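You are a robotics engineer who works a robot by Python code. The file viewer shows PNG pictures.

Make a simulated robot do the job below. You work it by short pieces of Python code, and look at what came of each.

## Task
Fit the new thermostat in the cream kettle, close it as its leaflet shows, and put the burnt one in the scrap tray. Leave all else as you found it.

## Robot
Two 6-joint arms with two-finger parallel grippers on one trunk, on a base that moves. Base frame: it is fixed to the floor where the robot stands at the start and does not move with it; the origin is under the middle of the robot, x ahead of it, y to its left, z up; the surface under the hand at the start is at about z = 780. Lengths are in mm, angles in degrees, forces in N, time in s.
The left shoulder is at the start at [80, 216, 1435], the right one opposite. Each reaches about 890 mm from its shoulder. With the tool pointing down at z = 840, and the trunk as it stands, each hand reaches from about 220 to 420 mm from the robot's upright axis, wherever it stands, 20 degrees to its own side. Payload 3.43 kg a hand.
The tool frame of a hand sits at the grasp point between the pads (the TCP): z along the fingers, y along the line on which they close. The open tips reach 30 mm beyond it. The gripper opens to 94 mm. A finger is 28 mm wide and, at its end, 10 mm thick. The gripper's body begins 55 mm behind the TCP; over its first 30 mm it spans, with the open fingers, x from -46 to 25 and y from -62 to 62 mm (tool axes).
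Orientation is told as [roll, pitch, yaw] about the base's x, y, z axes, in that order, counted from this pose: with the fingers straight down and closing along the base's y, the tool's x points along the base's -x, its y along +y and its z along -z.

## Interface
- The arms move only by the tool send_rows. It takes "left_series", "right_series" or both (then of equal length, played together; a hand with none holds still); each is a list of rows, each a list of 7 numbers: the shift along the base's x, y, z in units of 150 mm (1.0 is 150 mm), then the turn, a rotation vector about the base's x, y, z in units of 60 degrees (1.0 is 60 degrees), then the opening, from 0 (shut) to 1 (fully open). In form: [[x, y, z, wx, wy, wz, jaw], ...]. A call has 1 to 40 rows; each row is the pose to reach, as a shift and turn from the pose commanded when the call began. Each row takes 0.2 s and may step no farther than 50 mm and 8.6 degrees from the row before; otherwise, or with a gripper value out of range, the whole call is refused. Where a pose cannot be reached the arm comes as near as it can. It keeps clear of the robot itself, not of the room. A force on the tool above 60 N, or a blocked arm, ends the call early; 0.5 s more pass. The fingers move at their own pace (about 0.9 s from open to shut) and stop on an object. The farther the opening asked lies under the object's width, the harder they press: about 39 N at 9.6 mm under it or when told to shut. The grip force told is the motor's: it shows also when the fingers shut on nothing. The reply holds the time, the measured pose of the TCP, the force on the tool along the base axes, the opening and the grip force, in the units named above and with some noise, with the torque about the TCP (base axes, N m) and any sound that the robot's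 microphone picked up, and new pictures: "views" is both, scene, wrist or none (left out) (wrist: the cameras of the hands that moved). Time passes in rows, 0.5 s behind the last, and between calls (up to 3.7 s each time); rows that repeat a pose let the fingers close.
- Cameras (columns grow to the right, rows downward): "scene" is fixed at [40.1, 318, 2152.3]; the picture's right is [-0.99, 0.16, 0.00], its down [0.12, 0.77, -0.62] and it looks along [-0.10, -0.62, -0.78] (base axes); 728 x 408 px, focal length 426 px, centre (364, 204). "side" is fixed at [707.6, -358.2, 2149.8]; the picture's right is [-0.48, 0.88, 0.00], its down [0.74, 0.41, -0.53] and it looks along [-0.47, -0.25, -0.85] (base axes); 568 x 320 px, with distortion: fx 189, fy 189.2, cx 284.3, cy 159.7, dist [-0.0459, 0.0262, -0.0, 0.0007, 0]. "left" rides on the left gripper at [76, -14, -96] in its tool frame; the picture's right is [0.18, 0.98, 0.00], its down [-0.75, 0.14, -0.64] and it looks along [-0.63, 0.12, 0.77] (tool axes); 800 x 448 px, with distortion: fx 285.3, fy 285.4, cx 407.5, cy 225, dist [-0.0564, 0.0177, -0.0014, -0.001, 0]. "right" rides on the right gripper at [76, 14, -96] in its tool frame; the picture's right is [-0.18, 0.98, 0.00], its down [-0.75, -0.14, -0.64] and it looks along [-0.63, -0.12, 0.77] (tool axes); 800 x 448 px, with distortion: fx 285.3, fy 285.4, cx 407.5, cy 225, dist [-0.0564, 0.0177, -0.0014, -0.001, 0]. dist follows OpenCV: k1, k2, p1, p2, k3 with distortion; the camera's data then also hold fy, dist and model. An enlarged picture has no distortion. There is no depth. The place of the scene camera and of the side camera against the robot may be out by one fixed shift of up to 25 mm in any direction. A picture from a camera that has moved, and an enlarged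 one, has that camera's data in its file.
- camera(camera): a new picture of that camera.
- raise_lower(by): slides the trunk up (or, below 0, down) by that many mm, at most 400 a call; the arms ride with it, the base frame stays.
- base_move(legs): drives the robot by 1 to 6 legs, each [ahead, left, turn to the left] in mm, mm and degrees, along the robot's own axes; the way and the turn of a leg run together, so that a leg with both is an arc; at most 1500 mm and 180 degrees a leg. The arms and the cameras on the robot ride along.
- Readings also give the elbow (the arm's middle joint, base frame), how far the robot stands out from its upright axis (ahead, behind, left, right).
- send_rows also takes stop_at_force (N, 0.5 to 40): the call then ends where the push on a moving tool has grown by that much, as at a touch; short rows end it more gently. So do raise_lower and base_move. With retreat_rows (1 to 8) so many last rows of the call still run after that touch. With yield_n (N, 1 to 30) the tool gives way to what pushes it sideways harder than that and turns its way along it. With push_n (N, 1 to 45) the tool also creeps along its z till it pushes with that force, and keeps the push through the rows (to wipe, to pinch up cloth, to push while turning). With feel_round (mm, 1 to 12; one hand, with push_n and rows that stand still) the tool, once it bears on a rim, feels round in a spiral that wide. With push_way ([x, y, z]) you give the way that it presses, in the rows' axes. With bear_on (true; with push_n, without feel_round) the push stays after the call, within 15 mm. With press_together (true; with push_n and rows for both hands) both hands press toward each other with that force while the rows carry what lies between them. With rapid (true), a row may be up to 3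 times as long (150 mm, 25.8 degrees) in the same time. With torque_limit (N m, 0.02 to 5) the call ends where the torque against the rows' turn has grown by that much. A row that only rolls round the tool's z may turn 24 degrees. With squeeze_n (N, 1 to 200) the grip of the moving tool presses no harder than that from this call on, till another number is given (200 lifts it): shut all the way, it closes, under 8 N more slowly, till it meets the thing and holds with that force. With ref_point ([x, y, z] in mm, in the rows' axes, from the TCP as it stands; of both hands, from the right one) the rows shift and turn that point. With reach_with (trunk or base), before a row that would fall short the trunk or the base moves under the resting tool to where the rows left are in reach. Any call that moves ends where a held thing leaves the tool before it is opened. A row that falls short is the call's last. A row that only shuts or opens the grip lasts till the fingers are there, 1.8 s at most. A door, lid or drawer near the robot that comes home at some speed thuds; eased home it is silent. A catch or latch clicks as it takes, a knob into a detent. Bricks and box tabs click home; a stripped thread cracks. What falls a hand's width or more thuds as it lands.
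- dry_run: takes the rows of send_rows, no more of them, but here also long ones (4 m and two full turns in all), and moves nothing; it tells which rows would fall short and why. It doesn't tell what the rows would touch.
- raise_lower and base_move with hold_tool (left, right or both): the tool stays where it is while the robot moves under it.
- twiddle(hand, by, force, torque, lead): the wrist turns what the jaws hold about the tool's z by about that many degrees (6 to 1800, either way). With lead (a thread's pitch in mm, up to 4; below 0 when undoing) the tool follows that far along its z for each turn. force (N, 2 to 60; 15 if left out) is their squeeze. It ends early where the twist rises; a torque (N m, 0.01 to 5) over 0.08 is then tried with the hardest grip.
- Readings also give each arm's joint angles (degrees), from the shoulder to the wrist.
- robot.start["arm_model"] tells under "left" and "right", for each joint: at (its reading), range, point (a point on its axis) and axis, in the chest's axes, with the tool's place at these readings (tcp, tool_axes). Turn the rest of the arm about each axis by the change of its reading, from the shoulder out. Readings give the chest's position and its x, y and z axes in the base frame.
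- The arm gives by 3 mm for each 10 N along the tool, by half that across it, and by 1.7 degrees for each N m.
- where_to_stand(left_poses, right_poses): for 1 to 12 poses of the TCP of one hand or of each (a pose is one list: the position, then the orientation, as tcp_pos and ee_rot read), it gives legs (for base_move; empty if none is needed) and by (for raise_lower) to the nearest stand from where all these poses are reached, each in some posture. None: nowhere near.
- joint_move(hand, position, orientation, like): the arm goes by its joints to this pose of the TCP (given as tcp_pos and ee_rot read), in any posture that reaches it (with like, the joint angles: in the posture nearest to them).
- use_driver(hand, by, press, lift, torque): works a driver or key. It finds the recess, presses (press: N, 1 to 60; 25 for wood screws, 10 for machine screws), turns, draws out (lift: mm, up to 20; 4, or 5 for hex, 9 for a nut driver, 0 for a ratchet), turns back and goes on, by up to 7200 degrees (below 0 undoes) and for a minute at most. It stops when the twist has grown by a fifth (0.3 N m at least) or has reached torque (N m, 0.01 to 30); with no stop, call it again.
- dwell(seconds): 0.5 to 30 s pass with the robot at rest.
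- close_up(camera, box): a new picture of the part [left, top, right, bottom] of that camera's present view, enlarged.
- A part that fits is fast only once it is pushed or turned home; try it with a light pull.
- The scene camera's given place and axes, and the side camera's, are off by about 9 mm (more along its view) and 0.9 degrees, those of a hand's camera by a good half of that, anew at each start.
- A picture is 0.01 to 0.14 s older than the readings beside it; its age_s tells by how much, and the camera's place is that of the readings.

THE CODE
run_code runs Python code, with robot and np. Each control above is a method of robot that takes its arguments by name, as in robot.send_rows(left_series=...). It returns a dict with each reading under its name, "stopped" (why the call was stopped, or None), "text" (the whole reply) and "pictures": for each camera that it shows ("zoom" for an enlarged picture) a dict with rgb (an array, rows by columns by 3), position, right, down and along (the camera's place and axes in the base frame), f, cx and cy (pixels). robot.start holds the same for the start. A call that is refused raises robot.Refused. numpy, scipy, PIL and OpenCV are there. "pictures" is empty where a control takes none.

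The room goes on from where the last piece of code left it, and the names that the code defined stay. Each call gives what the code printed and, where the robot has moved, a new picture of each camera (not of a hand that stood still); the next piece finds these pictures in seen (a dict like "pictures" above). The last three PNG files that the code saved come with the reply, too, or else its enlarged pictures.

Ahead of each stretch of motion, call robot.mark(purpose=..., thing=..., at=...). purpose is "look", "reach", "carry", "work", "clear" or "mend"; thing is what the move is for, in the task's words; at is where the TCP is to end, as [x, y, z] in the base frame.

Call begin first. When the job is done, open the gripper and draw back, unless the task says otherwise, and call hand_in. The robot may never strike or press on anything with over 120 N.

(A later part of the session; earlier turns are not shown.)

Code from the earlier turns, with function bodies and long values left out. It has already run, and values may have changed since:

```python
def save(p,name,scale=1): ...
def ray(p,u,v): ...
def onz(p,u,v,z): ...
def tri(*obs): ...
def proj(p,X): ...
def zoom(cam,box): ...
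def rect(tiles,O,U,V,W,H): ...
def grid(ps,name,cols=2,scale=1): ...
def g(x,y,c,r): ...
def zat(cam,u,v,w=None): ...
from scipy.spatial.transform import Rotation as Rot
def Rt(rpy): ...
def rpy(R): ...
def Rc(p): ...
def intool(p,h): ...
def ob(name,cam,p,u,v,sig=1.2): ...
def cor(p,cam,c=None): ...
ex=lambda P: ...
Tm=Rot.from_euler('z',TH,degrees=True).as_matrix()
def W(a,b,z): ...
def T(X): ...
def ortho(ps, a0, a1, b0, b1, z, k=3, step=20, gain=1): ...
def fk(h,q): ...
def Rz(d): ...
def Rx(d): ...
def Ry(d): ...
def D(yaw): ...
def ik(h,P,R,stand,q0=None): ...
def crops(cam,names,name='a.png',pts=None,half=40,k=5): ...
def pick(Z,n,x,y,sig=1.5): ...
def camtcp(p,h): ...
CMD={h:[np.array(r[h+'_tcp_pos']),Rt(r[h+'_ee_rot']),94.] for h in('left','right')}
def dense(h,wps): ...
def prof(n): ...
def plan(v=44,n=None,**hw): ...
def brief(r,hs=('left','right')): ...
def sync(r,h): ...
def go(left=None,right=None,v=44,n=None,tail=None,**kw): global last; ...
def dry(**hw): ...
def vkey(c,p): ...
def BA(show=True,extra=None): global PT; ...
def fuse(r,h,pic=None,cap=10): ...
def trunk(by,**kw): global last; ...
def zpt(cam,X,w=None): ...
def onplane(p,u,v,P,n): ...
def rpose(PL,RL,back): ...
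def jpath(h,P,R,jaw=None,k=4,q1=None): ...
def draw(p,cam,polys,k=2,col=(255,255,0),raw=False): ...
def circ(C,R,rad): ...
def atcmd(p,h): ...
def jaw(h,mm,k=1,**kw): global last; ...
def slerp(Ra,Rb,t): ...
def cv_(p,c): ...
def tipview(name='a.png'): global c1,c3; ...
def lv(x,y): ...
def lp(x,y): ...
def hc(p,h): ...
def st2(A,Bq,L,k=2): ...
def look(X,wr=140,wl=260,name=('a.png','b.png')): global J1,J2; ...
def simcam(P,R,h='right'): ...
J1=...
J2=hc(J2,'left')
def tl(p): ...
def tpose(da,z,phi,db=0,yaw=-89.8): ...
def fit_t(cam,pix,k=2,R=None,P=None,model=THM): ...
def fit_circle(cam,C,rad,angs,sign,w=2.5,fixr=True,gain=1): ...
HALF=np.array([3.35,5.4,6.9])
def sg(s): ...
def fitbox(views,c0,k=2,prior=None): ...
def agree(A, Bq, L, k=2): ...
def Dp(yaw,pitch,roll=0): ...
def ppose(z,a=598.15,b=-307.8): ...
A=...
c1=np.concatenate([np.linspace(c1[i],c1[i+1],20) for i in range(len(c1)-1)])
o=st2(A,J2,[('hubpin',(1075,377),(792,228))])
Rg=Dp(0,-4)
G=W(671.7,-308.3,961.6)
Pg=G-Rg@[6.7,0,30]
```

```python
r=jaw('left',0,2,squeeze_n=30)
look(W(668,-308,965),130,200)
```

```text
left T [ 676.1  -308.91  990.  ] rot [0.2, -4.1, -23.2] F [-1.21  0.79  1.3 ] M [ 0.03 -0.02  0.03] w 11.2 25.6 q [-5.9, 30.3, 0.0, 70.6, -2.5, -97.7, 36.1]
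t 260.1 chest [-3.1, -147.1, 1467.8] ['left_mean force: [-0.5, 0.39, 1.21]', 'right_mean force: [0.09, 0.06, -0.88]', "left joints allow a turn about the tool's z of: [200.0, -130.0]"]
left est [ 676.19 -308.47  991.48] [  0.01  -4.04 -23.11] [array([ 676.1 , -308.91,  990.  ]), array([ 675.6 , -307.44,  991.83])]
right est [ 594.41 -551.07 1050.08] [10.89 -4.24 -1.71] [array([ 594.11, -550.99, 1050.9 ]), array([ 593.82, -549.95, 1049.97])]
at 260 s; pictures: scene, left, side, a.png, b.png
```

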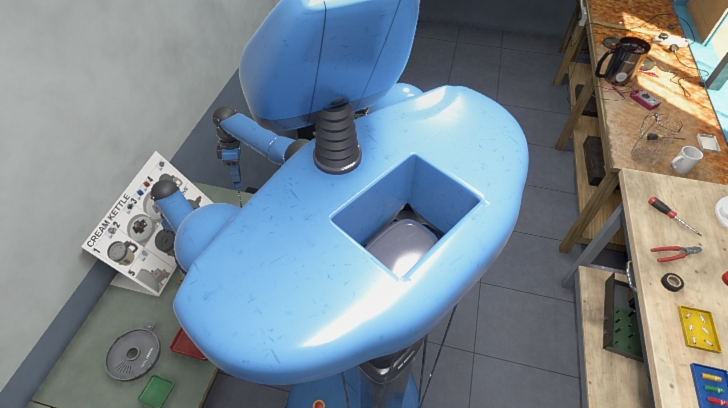

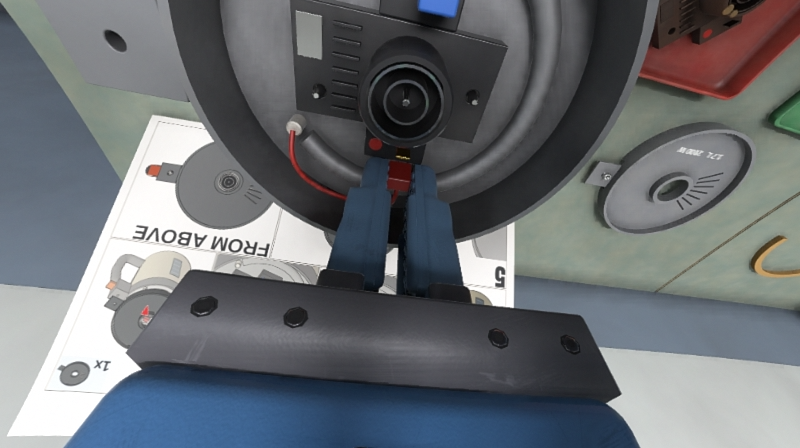

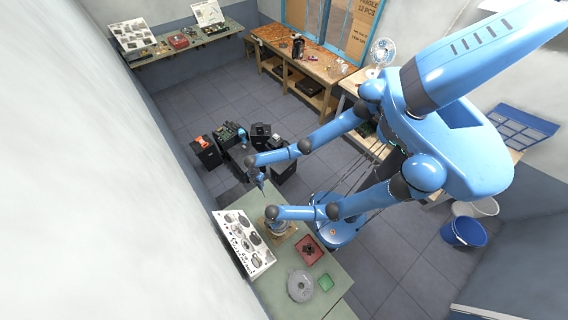

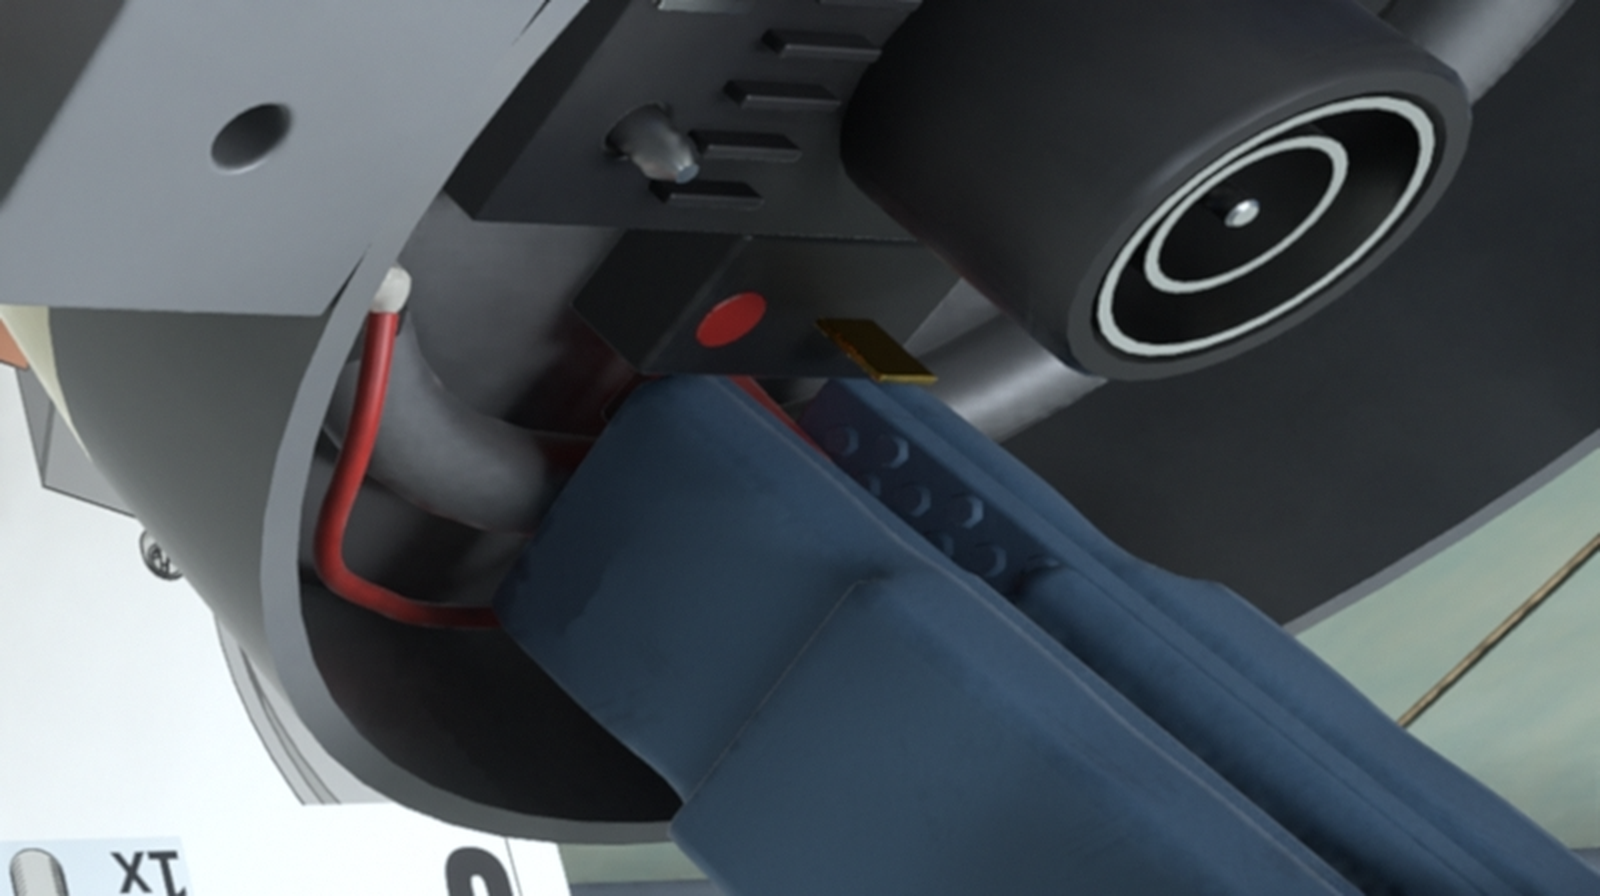

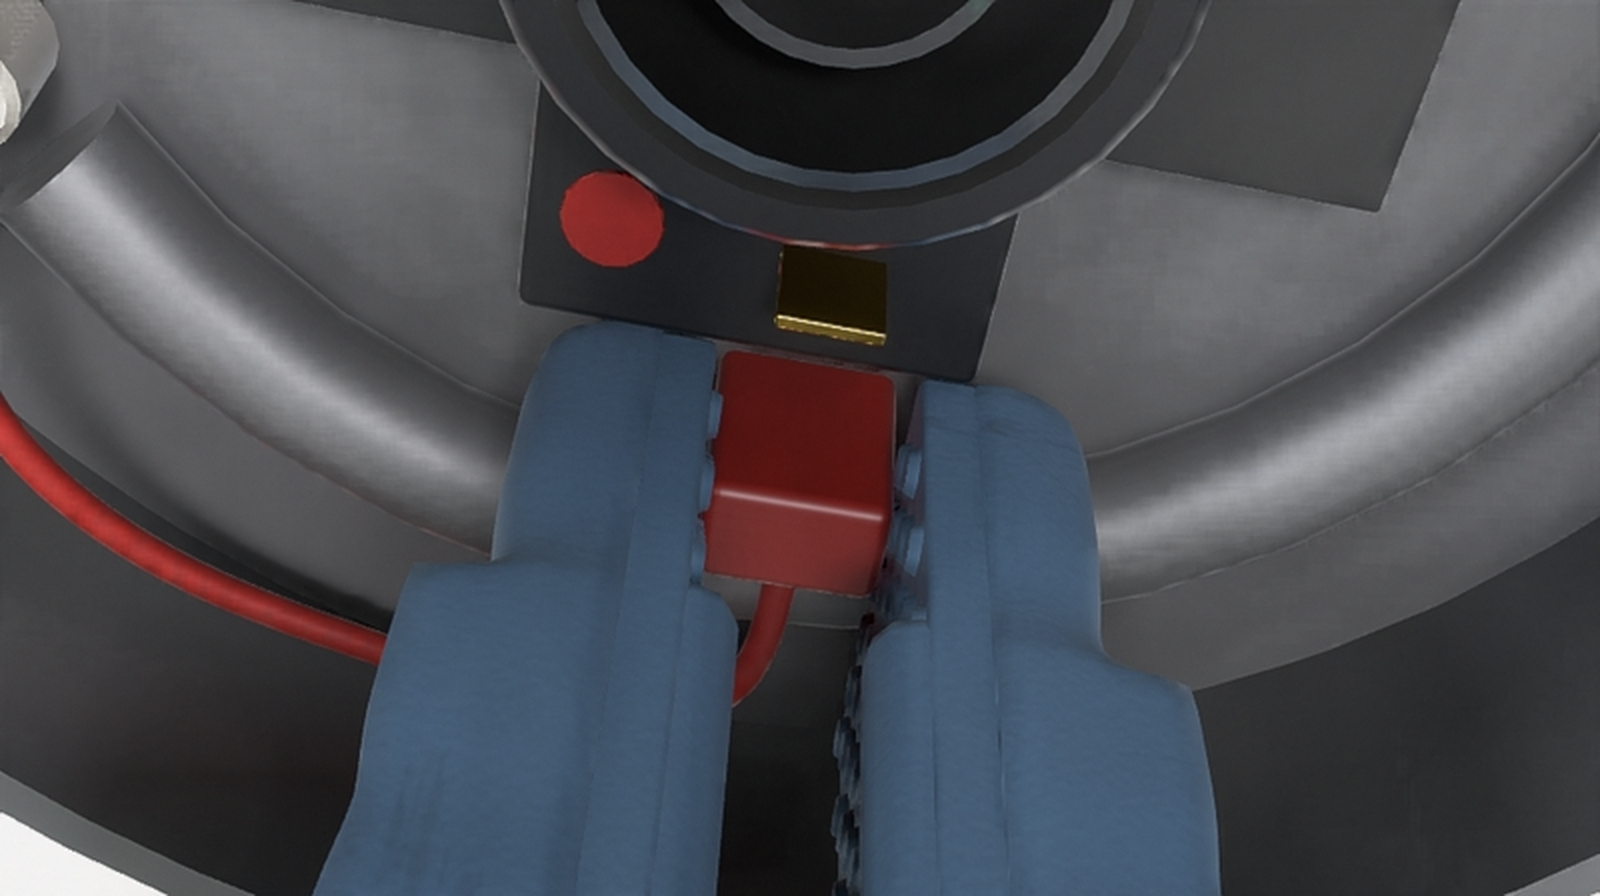

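```python
x=fitbox([(J2,{'---':(724,350),'-+-':(893,376),'--+':(712,487),'-++':(889,516),'+-+':(704,571),'+++':(872,598)})],[671,-308,961],prior=lambda x:np.array([x[3],x[5]])*0.5)
PB=np.array([6.7,0,36.5]);Rh=Dp(0,-1.5);Ph=W(656.4,-309,974)-Rh@PB
robot.mark(purpose='carry',thing='red plug',at=(Ph-[0,0,10]).tolist())
P0=CMD['left'][0]
r=go(left=[(P0+W(-2,0,16)-W(0,0,0),None,0),(Ph,Rh,0)],v=7)
look(W(657,-309,973),110,170)
```

```text
box [ 672.38 -308.65  961.21   -0.85    4.61    0.81] sd [0.59 0.09 0.88 0.52 0.72 0.66] rms 0.8
 top [ 672.94 -308.54  968.19] bottom [ 671.82 -308.76  954.24]
left T [ 662.72 -308.63 1011.3 ] rot [-0.1, -1.6, -23.0] F [-0.09 -0.04 -0.8 ] M [ 0.02  0.02 -0.03] w 11.2 24.8 q [-6.2, 29.7, 0.0, 75.1, -0.8, -103.4, 36.6]
t 261.9 chest [-3.0, -147.3, 1467.8] ["left joints allow a turn about the tool's z of: [200.0, -130.0]"]
left est [ 662.18 -309.02 1010.64] [ -0.03  -1.53 -23.09] [array([ 662.72, -308.63, 1011.3 ]), array([ 661.98, -309.54, 1009.82])]
right est [ 594.39 -551.03 1050.1 ] [10.88 -4.24 -1.71] [array([ 594.28, -551.13, 1050.8 ]), array([ 593.98, -550.08, 1049.86])]
at 262 s; pictures: scene, left, side, a.png, b.png
```

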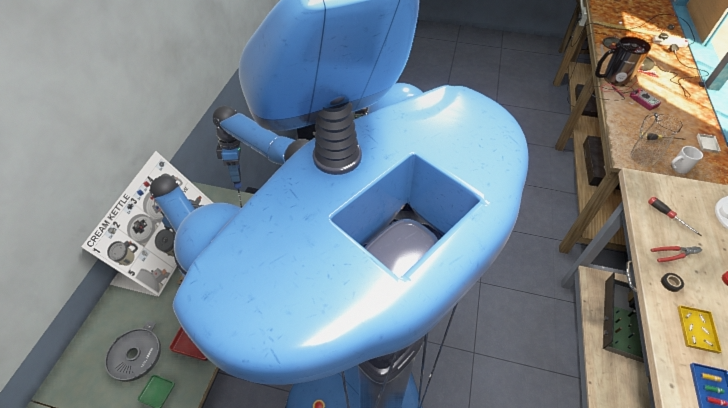

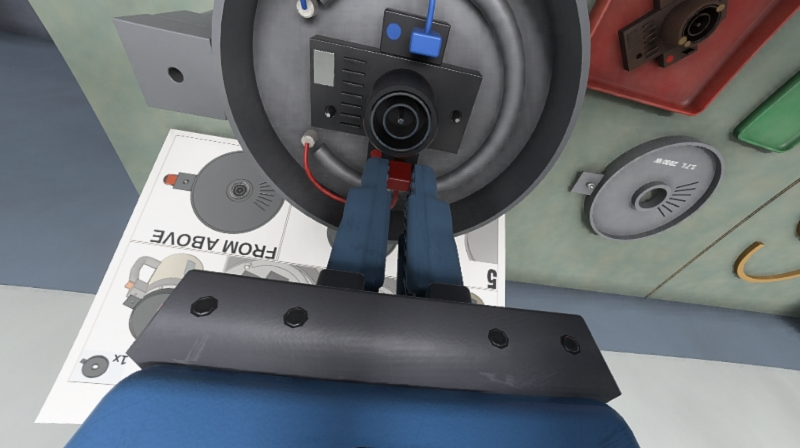

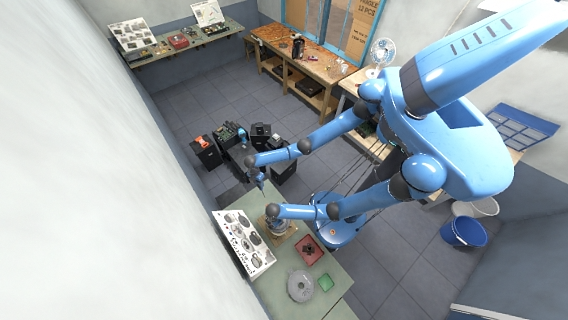

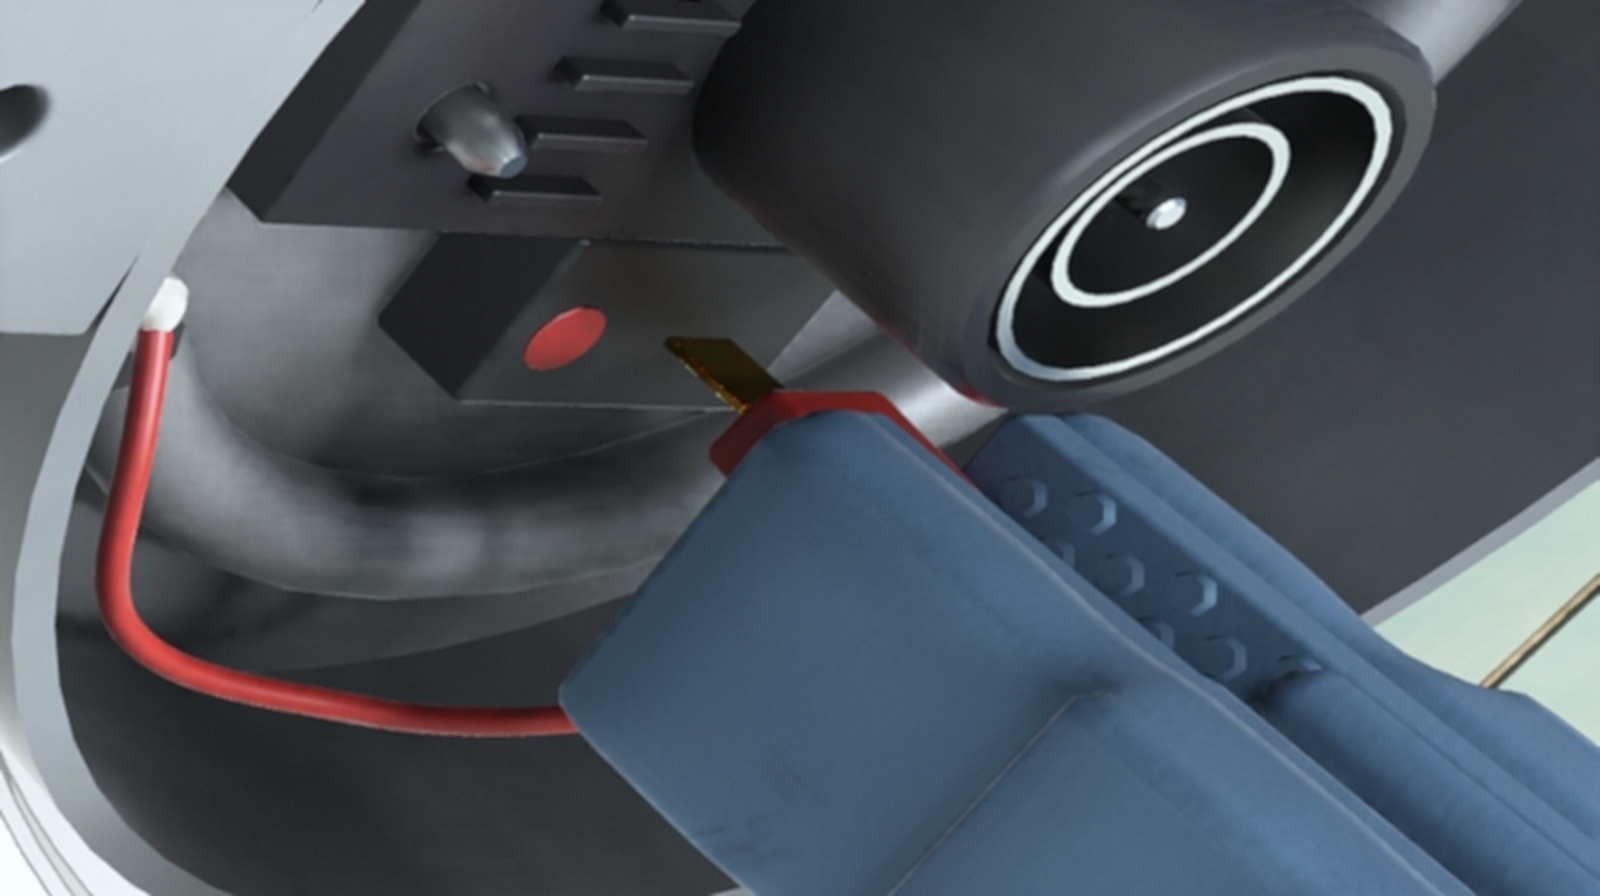

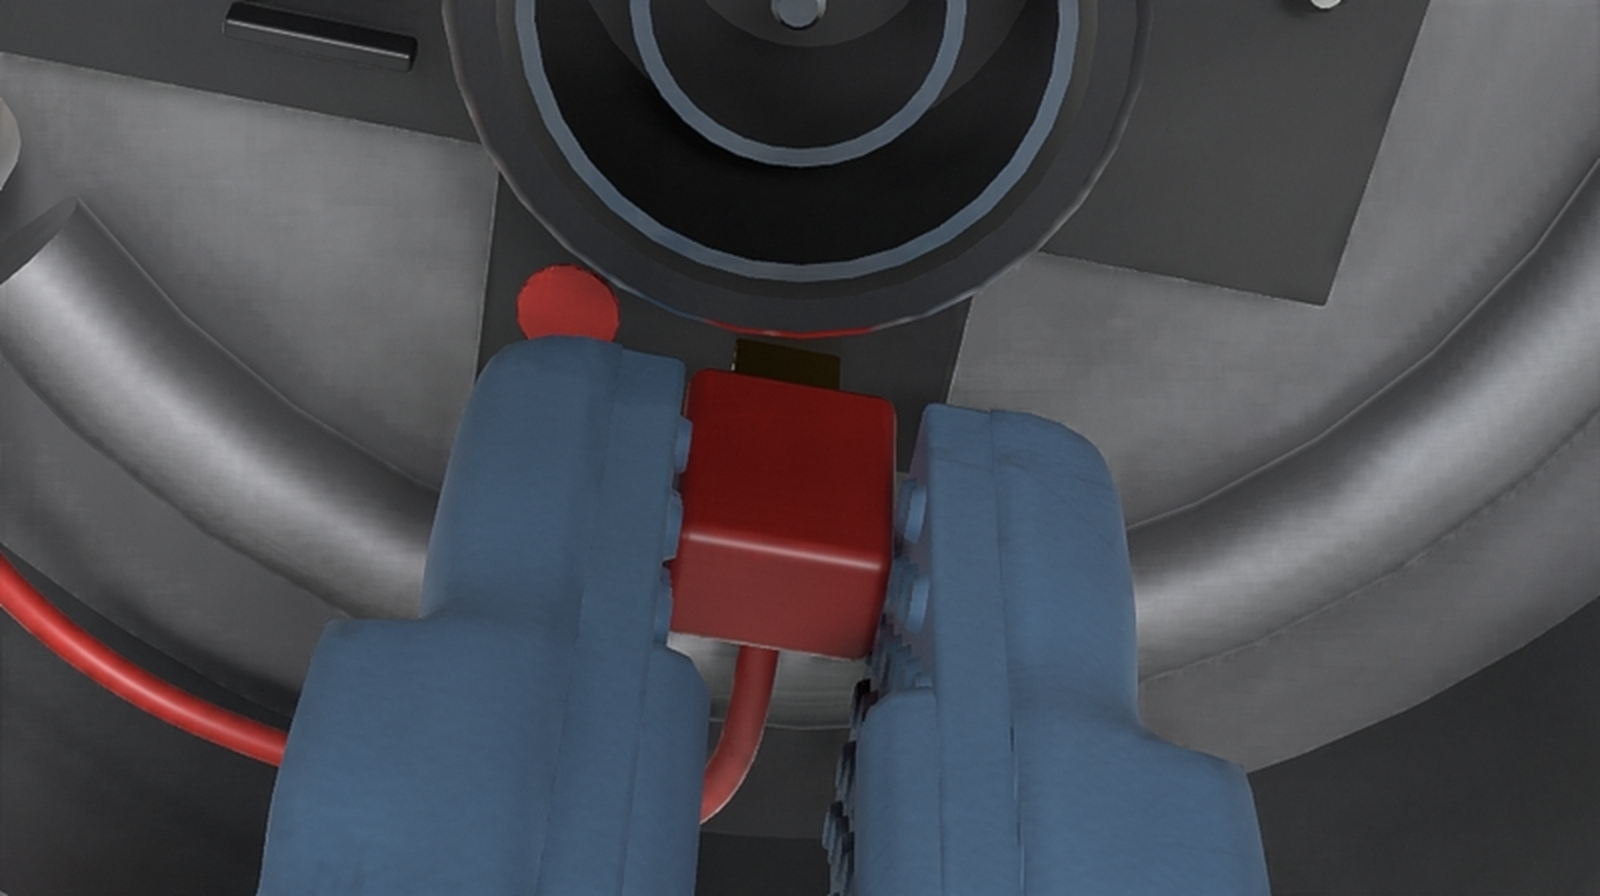

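```python
L=[('base-b',(667,337),(738,338)),('base+b',(731,339),(839,356)),('hubpin',(1165,213),(798,6)),('dot',(565,338),(568,309)),('---',(776,390),(692,366)),('-+-',(881,392),(896,400))]
A=agree(J1,J2,[(u,v) for _,u,v in L]);o=st2(A,J2,L)
x=fitbox([(A,{'---':(776,390),'-+-':(881,392),'+--':(707,456)}),(J2,{'---':(692,366),'-+-':(896,400),'--+':(679,532),'-++':(889,567),'+-+':(669,631),'+++':(869,663)})],[657,-309,981],prior=lambda x:np.array([x[3],x[5]])*0.5)
print('tab base',(o['base-b']+o['base+b'])/2)
Rb=Tm@Rot.from_euler('xyz',x[3:],degrees=True).as_matrix()
print([(s,(2*proj(A,W(*x[:3])+Rb@(HALF*sg(s)))).round(0)) for s in ['-+-','-++','+--','+-+']])
```

```text
shift [ 0.6 -0.1  0.3]
base-b [ 656.71 -312.44  962.95] [0.0, 0.0]
base+b [ 656.6  -306.45  963.14] [0.0, 0.0]
hubpin [ 628.14 -313.22  984.64] [0.1, 0.1]
dot [ 656.75 -322.42  963.2 ] [0.1, 0.1]
--- [ 653.06 -315.04  973.56] [0.1, 0.1]
-+- [ 653.56 -303.66  972.7 ] [0.0, 0.0]
box [ 657.63 -309.19  979.62   -1.38    8.06    0.04] sd [0.07 0.05 0.1  0.42 0.44 0.5 ] rms 1.35
 top [ 658.61 -309.02  986.55] bottom [ 656.65 -309.36  972.69]
tab base [ 656.65 -309.45  963.05]
[('-+-', array([885., 393.])), ('-++', array([1015.,  539.])), ('+--', array([706., 453.])), ('+-+', array([830., 601.]))]
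at 262 s; pictures: none, as the robot has not moved
```

```python
from PIL import Image, ImageDraw
def crop(cam,box,name,k=6,lines=[]):
    im=Image.fromarray(cam['rgb']).crop([int(v/2) for v in box]);im=im.resize((im.width*k,im.height*k),Image.BICUBIC);d=ImageDraw.Draw(im)
    for (X,Y,c) in lines:
        p=(proj(cam,X)-np.array(box[:2])/2)*k;q=(proj(cam,Y)-np.array(box[:2])/2)*k;d.line([tuple(p),tuple(q)],fill=c,width=1)
    im.save(name)
def boxlines(x,c):
    Rb=Tm@Rot.from_euler('xyz',x[3:],degrees=True).as_matrix();out=[]
    import itertools
    S=list(itertools.product([-1,1],repeat=3))
    for s in S:
        for t in S:
            if s<t and sum(np.array(s)!=np.array(t))==1: out.append((W(*x[:3])+Rb@(HALF*s),W(*x[:3])+Rb@(HALF*t),c))
    return out
crop(A,[640,300,1080,620],'a.png',6,boxlines(x,'yellow'))
crop(J2,[600,300,1000,720],'b.png',5,boxlines(x,'yellow'))
```

```text
at 262 s; pictures: a.png, b.png
```

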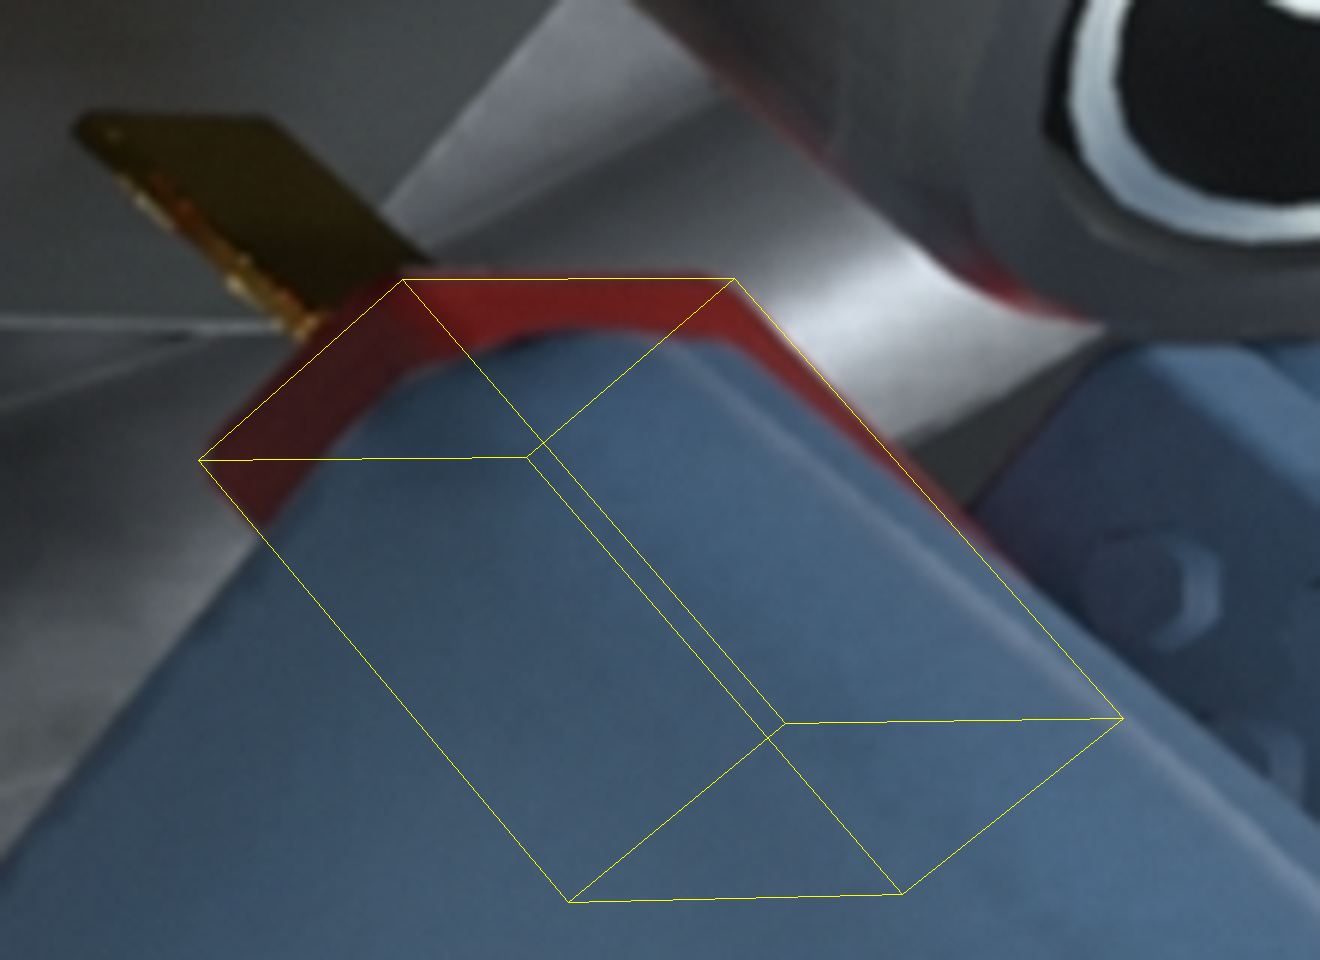

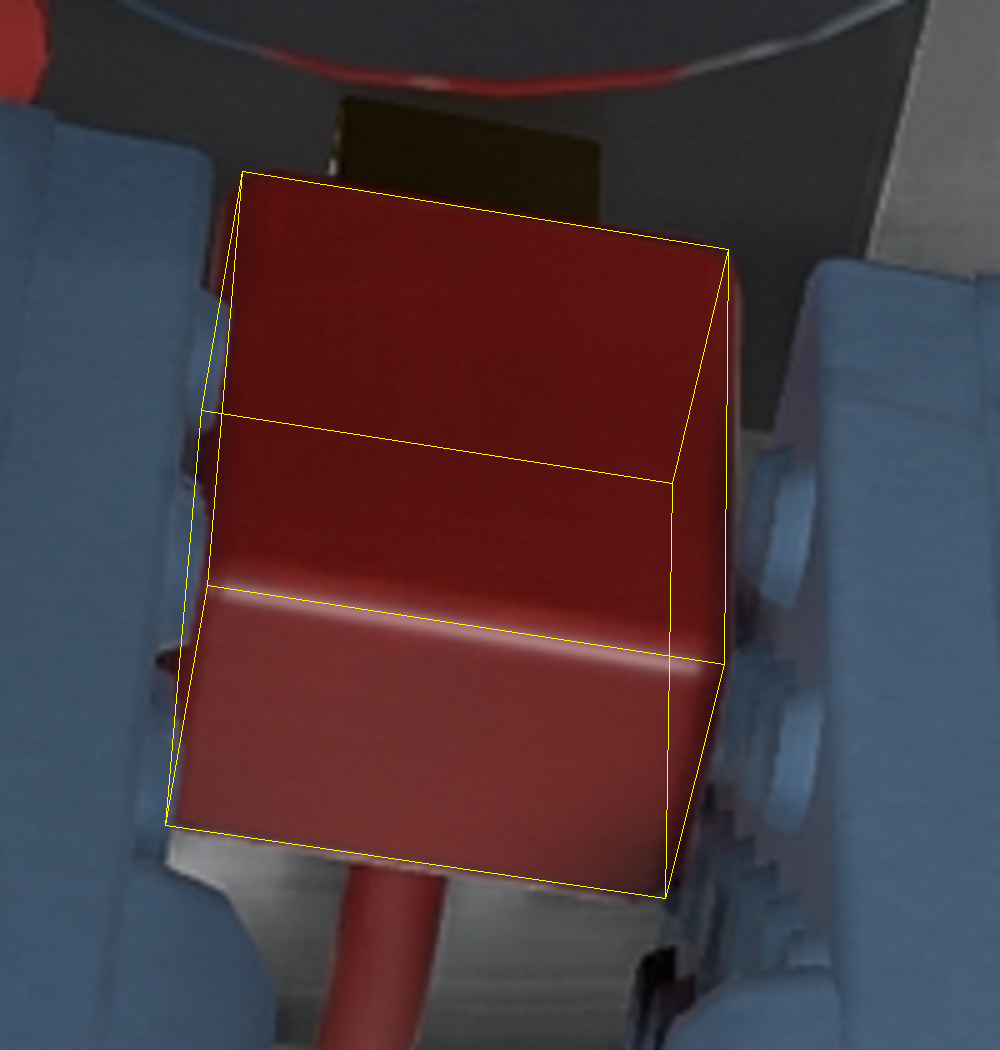

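```python
P0,R_0=CMD['left'][0],CMD['left'][1]
PB=R_0.T@(W(656.65,-309.36,972.75)-P0);print(PB)
Rh=Tm@Ry(-6)@Tm.T@R_0;Ph=W(656.8,-309.45,972.3)-Rh@PB
r=go(left=[(Ph,Rh,0)],v=3)
look(W(657,-309,973),110,170)
```

```text
[ 6.54 -0.32 37.73]
left T [ 659.27 -309.46 1011.3 ] rot [0.1, -7.2, -22.9] F [ 0.45 -0.03 -0.1 ] M [ 0.01 -0.01  0.05] w 11.2 25.5 q [-8.0, 26.7, 0.0, 79.9, -4.6, -101.0, 37.6]
t 265.0 chest [-3.0, -147.5, 1467.8] ["left joints allow a turn about the tool's z of: [210.0, -130.0]"]
left est [ 658.28 -309.21 1010.64] [ -0.01  -7.47 -23.06] [array([ 659.27, -309.46, 1011.3 ]), array([ 656.93, -309.75, 1010.73])]
right est [ 594.37 -551.01 1050.11] [10.88 -4.24 -1.71] [array([ 594.32, -551.22, 1050.8 ]), array([ 593.93, -550.21, 1049.77])]
at 265 s; pictures: scene, left, side, a.png, b.png
```

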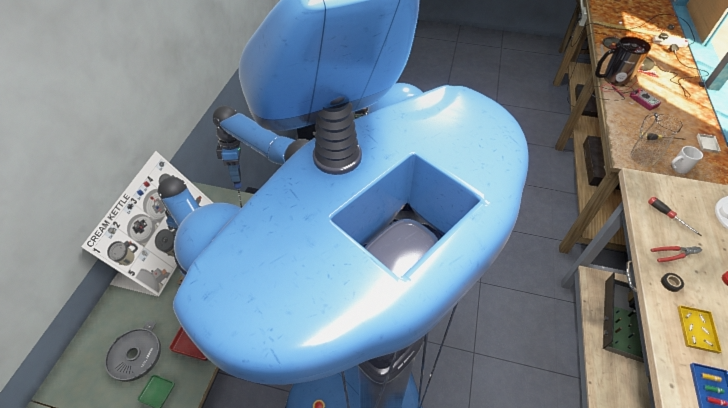

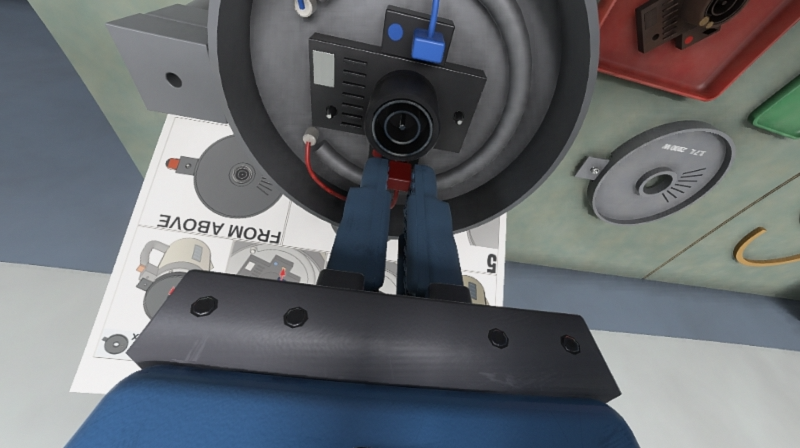

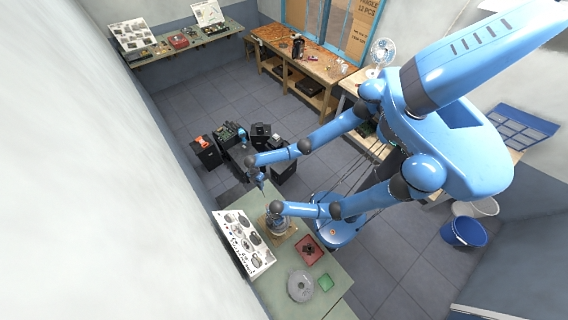

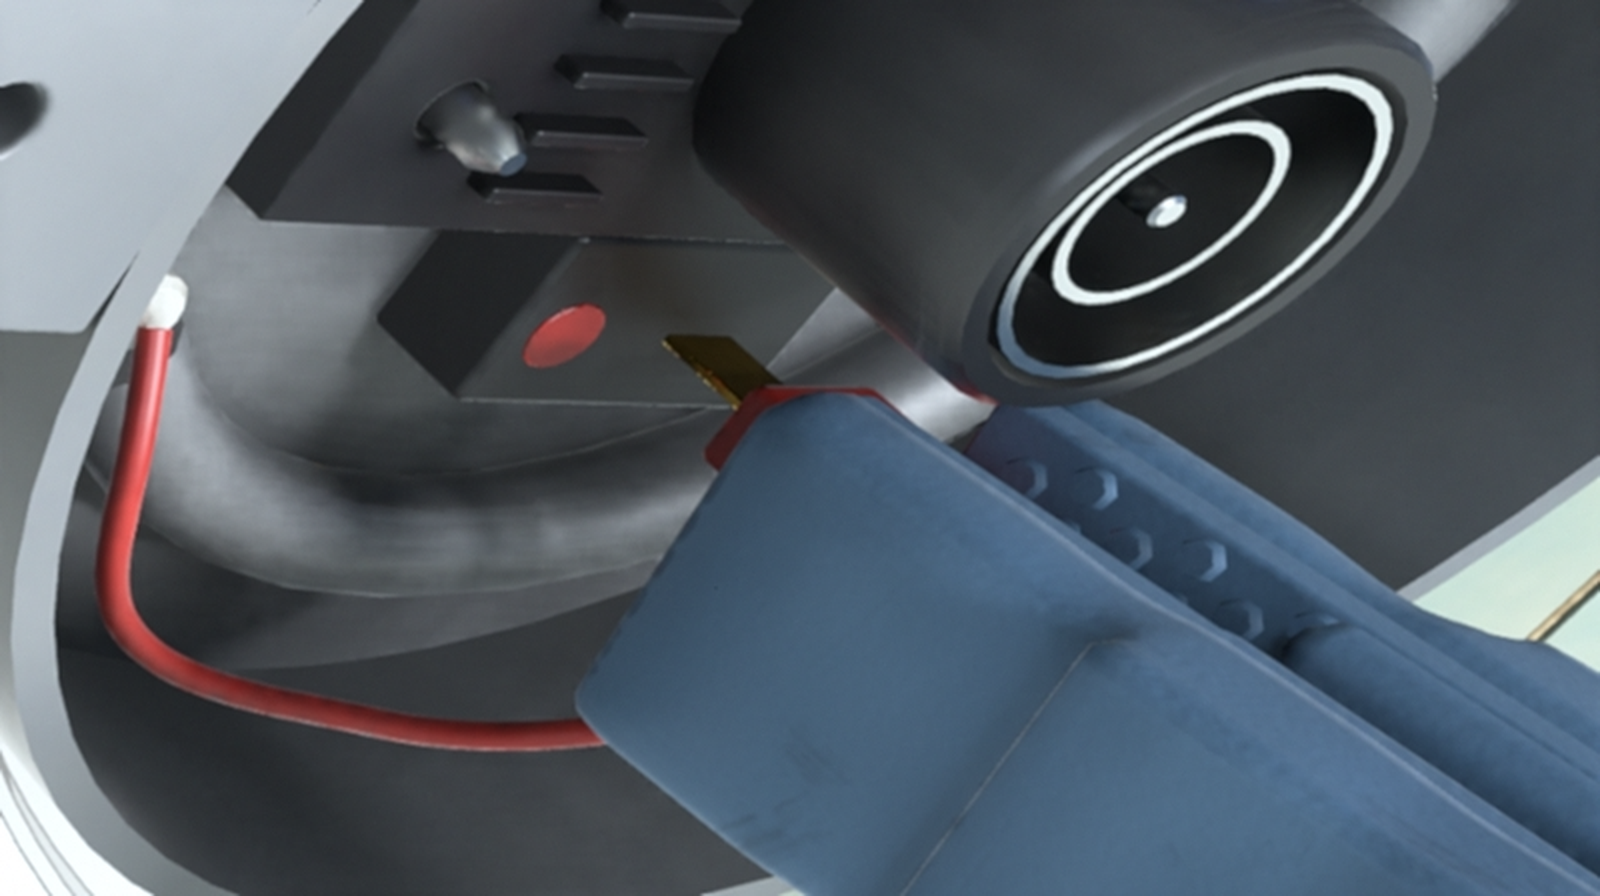

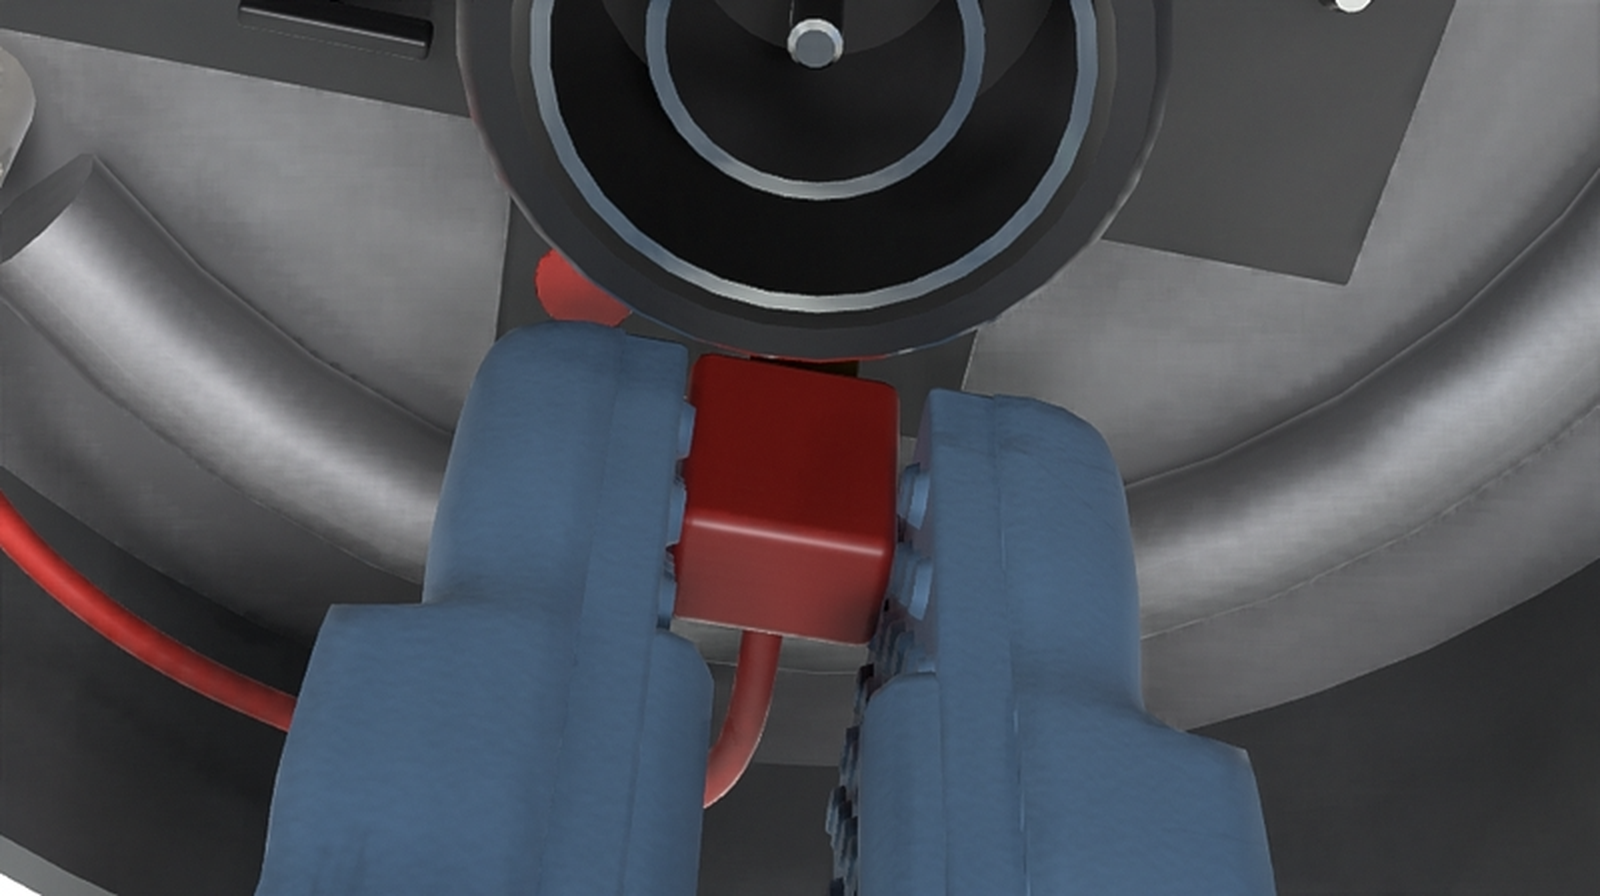

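```python
P0=CMD['left'][0].copy()
robot.mark(purpose='work',thing='red plug',at=(P0-[0,0,9]).tolist())
dv=lambda a,b,z: W(a,b,z)-W(0,0,0)
r=go(left=[(P0+dv(0,0.5,-0.5),None,0),(P0+dv(0,0.5,-4.5),None,0)],v=2,stop_at_force=4,tail=[None,None])
print(r['text'][-500:])
look(W(657,-309,970),110,170)
```

```text
left T [ 658.35 -308.32 1007.  ] rot [0.1, -7.2, -22.9] F [-1.63 -0.26  0.  ] M [-0.04 -0.01  0.02] w 11.2 24.9 q [-7.8, 26.5, 0.0, 79.5, -4.5, -100.3, 37.5]
t 266.4 chest [-3.0, -147.5, 1467.8] ['left_mean force: [-0.33, -0.38, 0.68]', 'right_mean force: [0.33, 0.47, -0.8]', "left joints allow a turn about the tool's z of: [210.0, -130.0]"]
0.8]
right_torque: [-0.04, 0.02, -0.01]
right_width: 29.5
right_grip_force: 39.0
right_joint angles: [-9.0, 51.1, 0.0, 42.5, 11.0, -97.9, -42.2]
right_elbow: [88.9, -552.2, 1267.6]
left joints allow a turn about the tool's z of: [210.0, -130.0]
trunk travel left (down, up): [-798.0, 42.0]
robot x, y, heading: [-6.9, -148.6, -53.8]
stands out: [745.0, 389.0, 349.0, 379.0]
chest position: [-3.0, -147.5, 1467.8]
chest axes: [[0.5923, -0.8058, -0.0004], [0.8058, 0.5923, 0.0], [0.0002, -0.0004, 1.0]]
left est [ 658.19 -308.58 1006.28] [  0.01  -7.4  -23.03] [array([ 658.35, -308.32, 1007.  ]), array([ 657.32, -307.79, 1006.72])]
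right est [ 594.35 -550.99 1050.12] [10.88 -4.24 -1.71] [array([ 594.22, -551.26, 1050.7 ]), array([ 593.93, -550.21, 1049.76])]
at 266 s; pictures: scene, left, side, a.png, b.png
```

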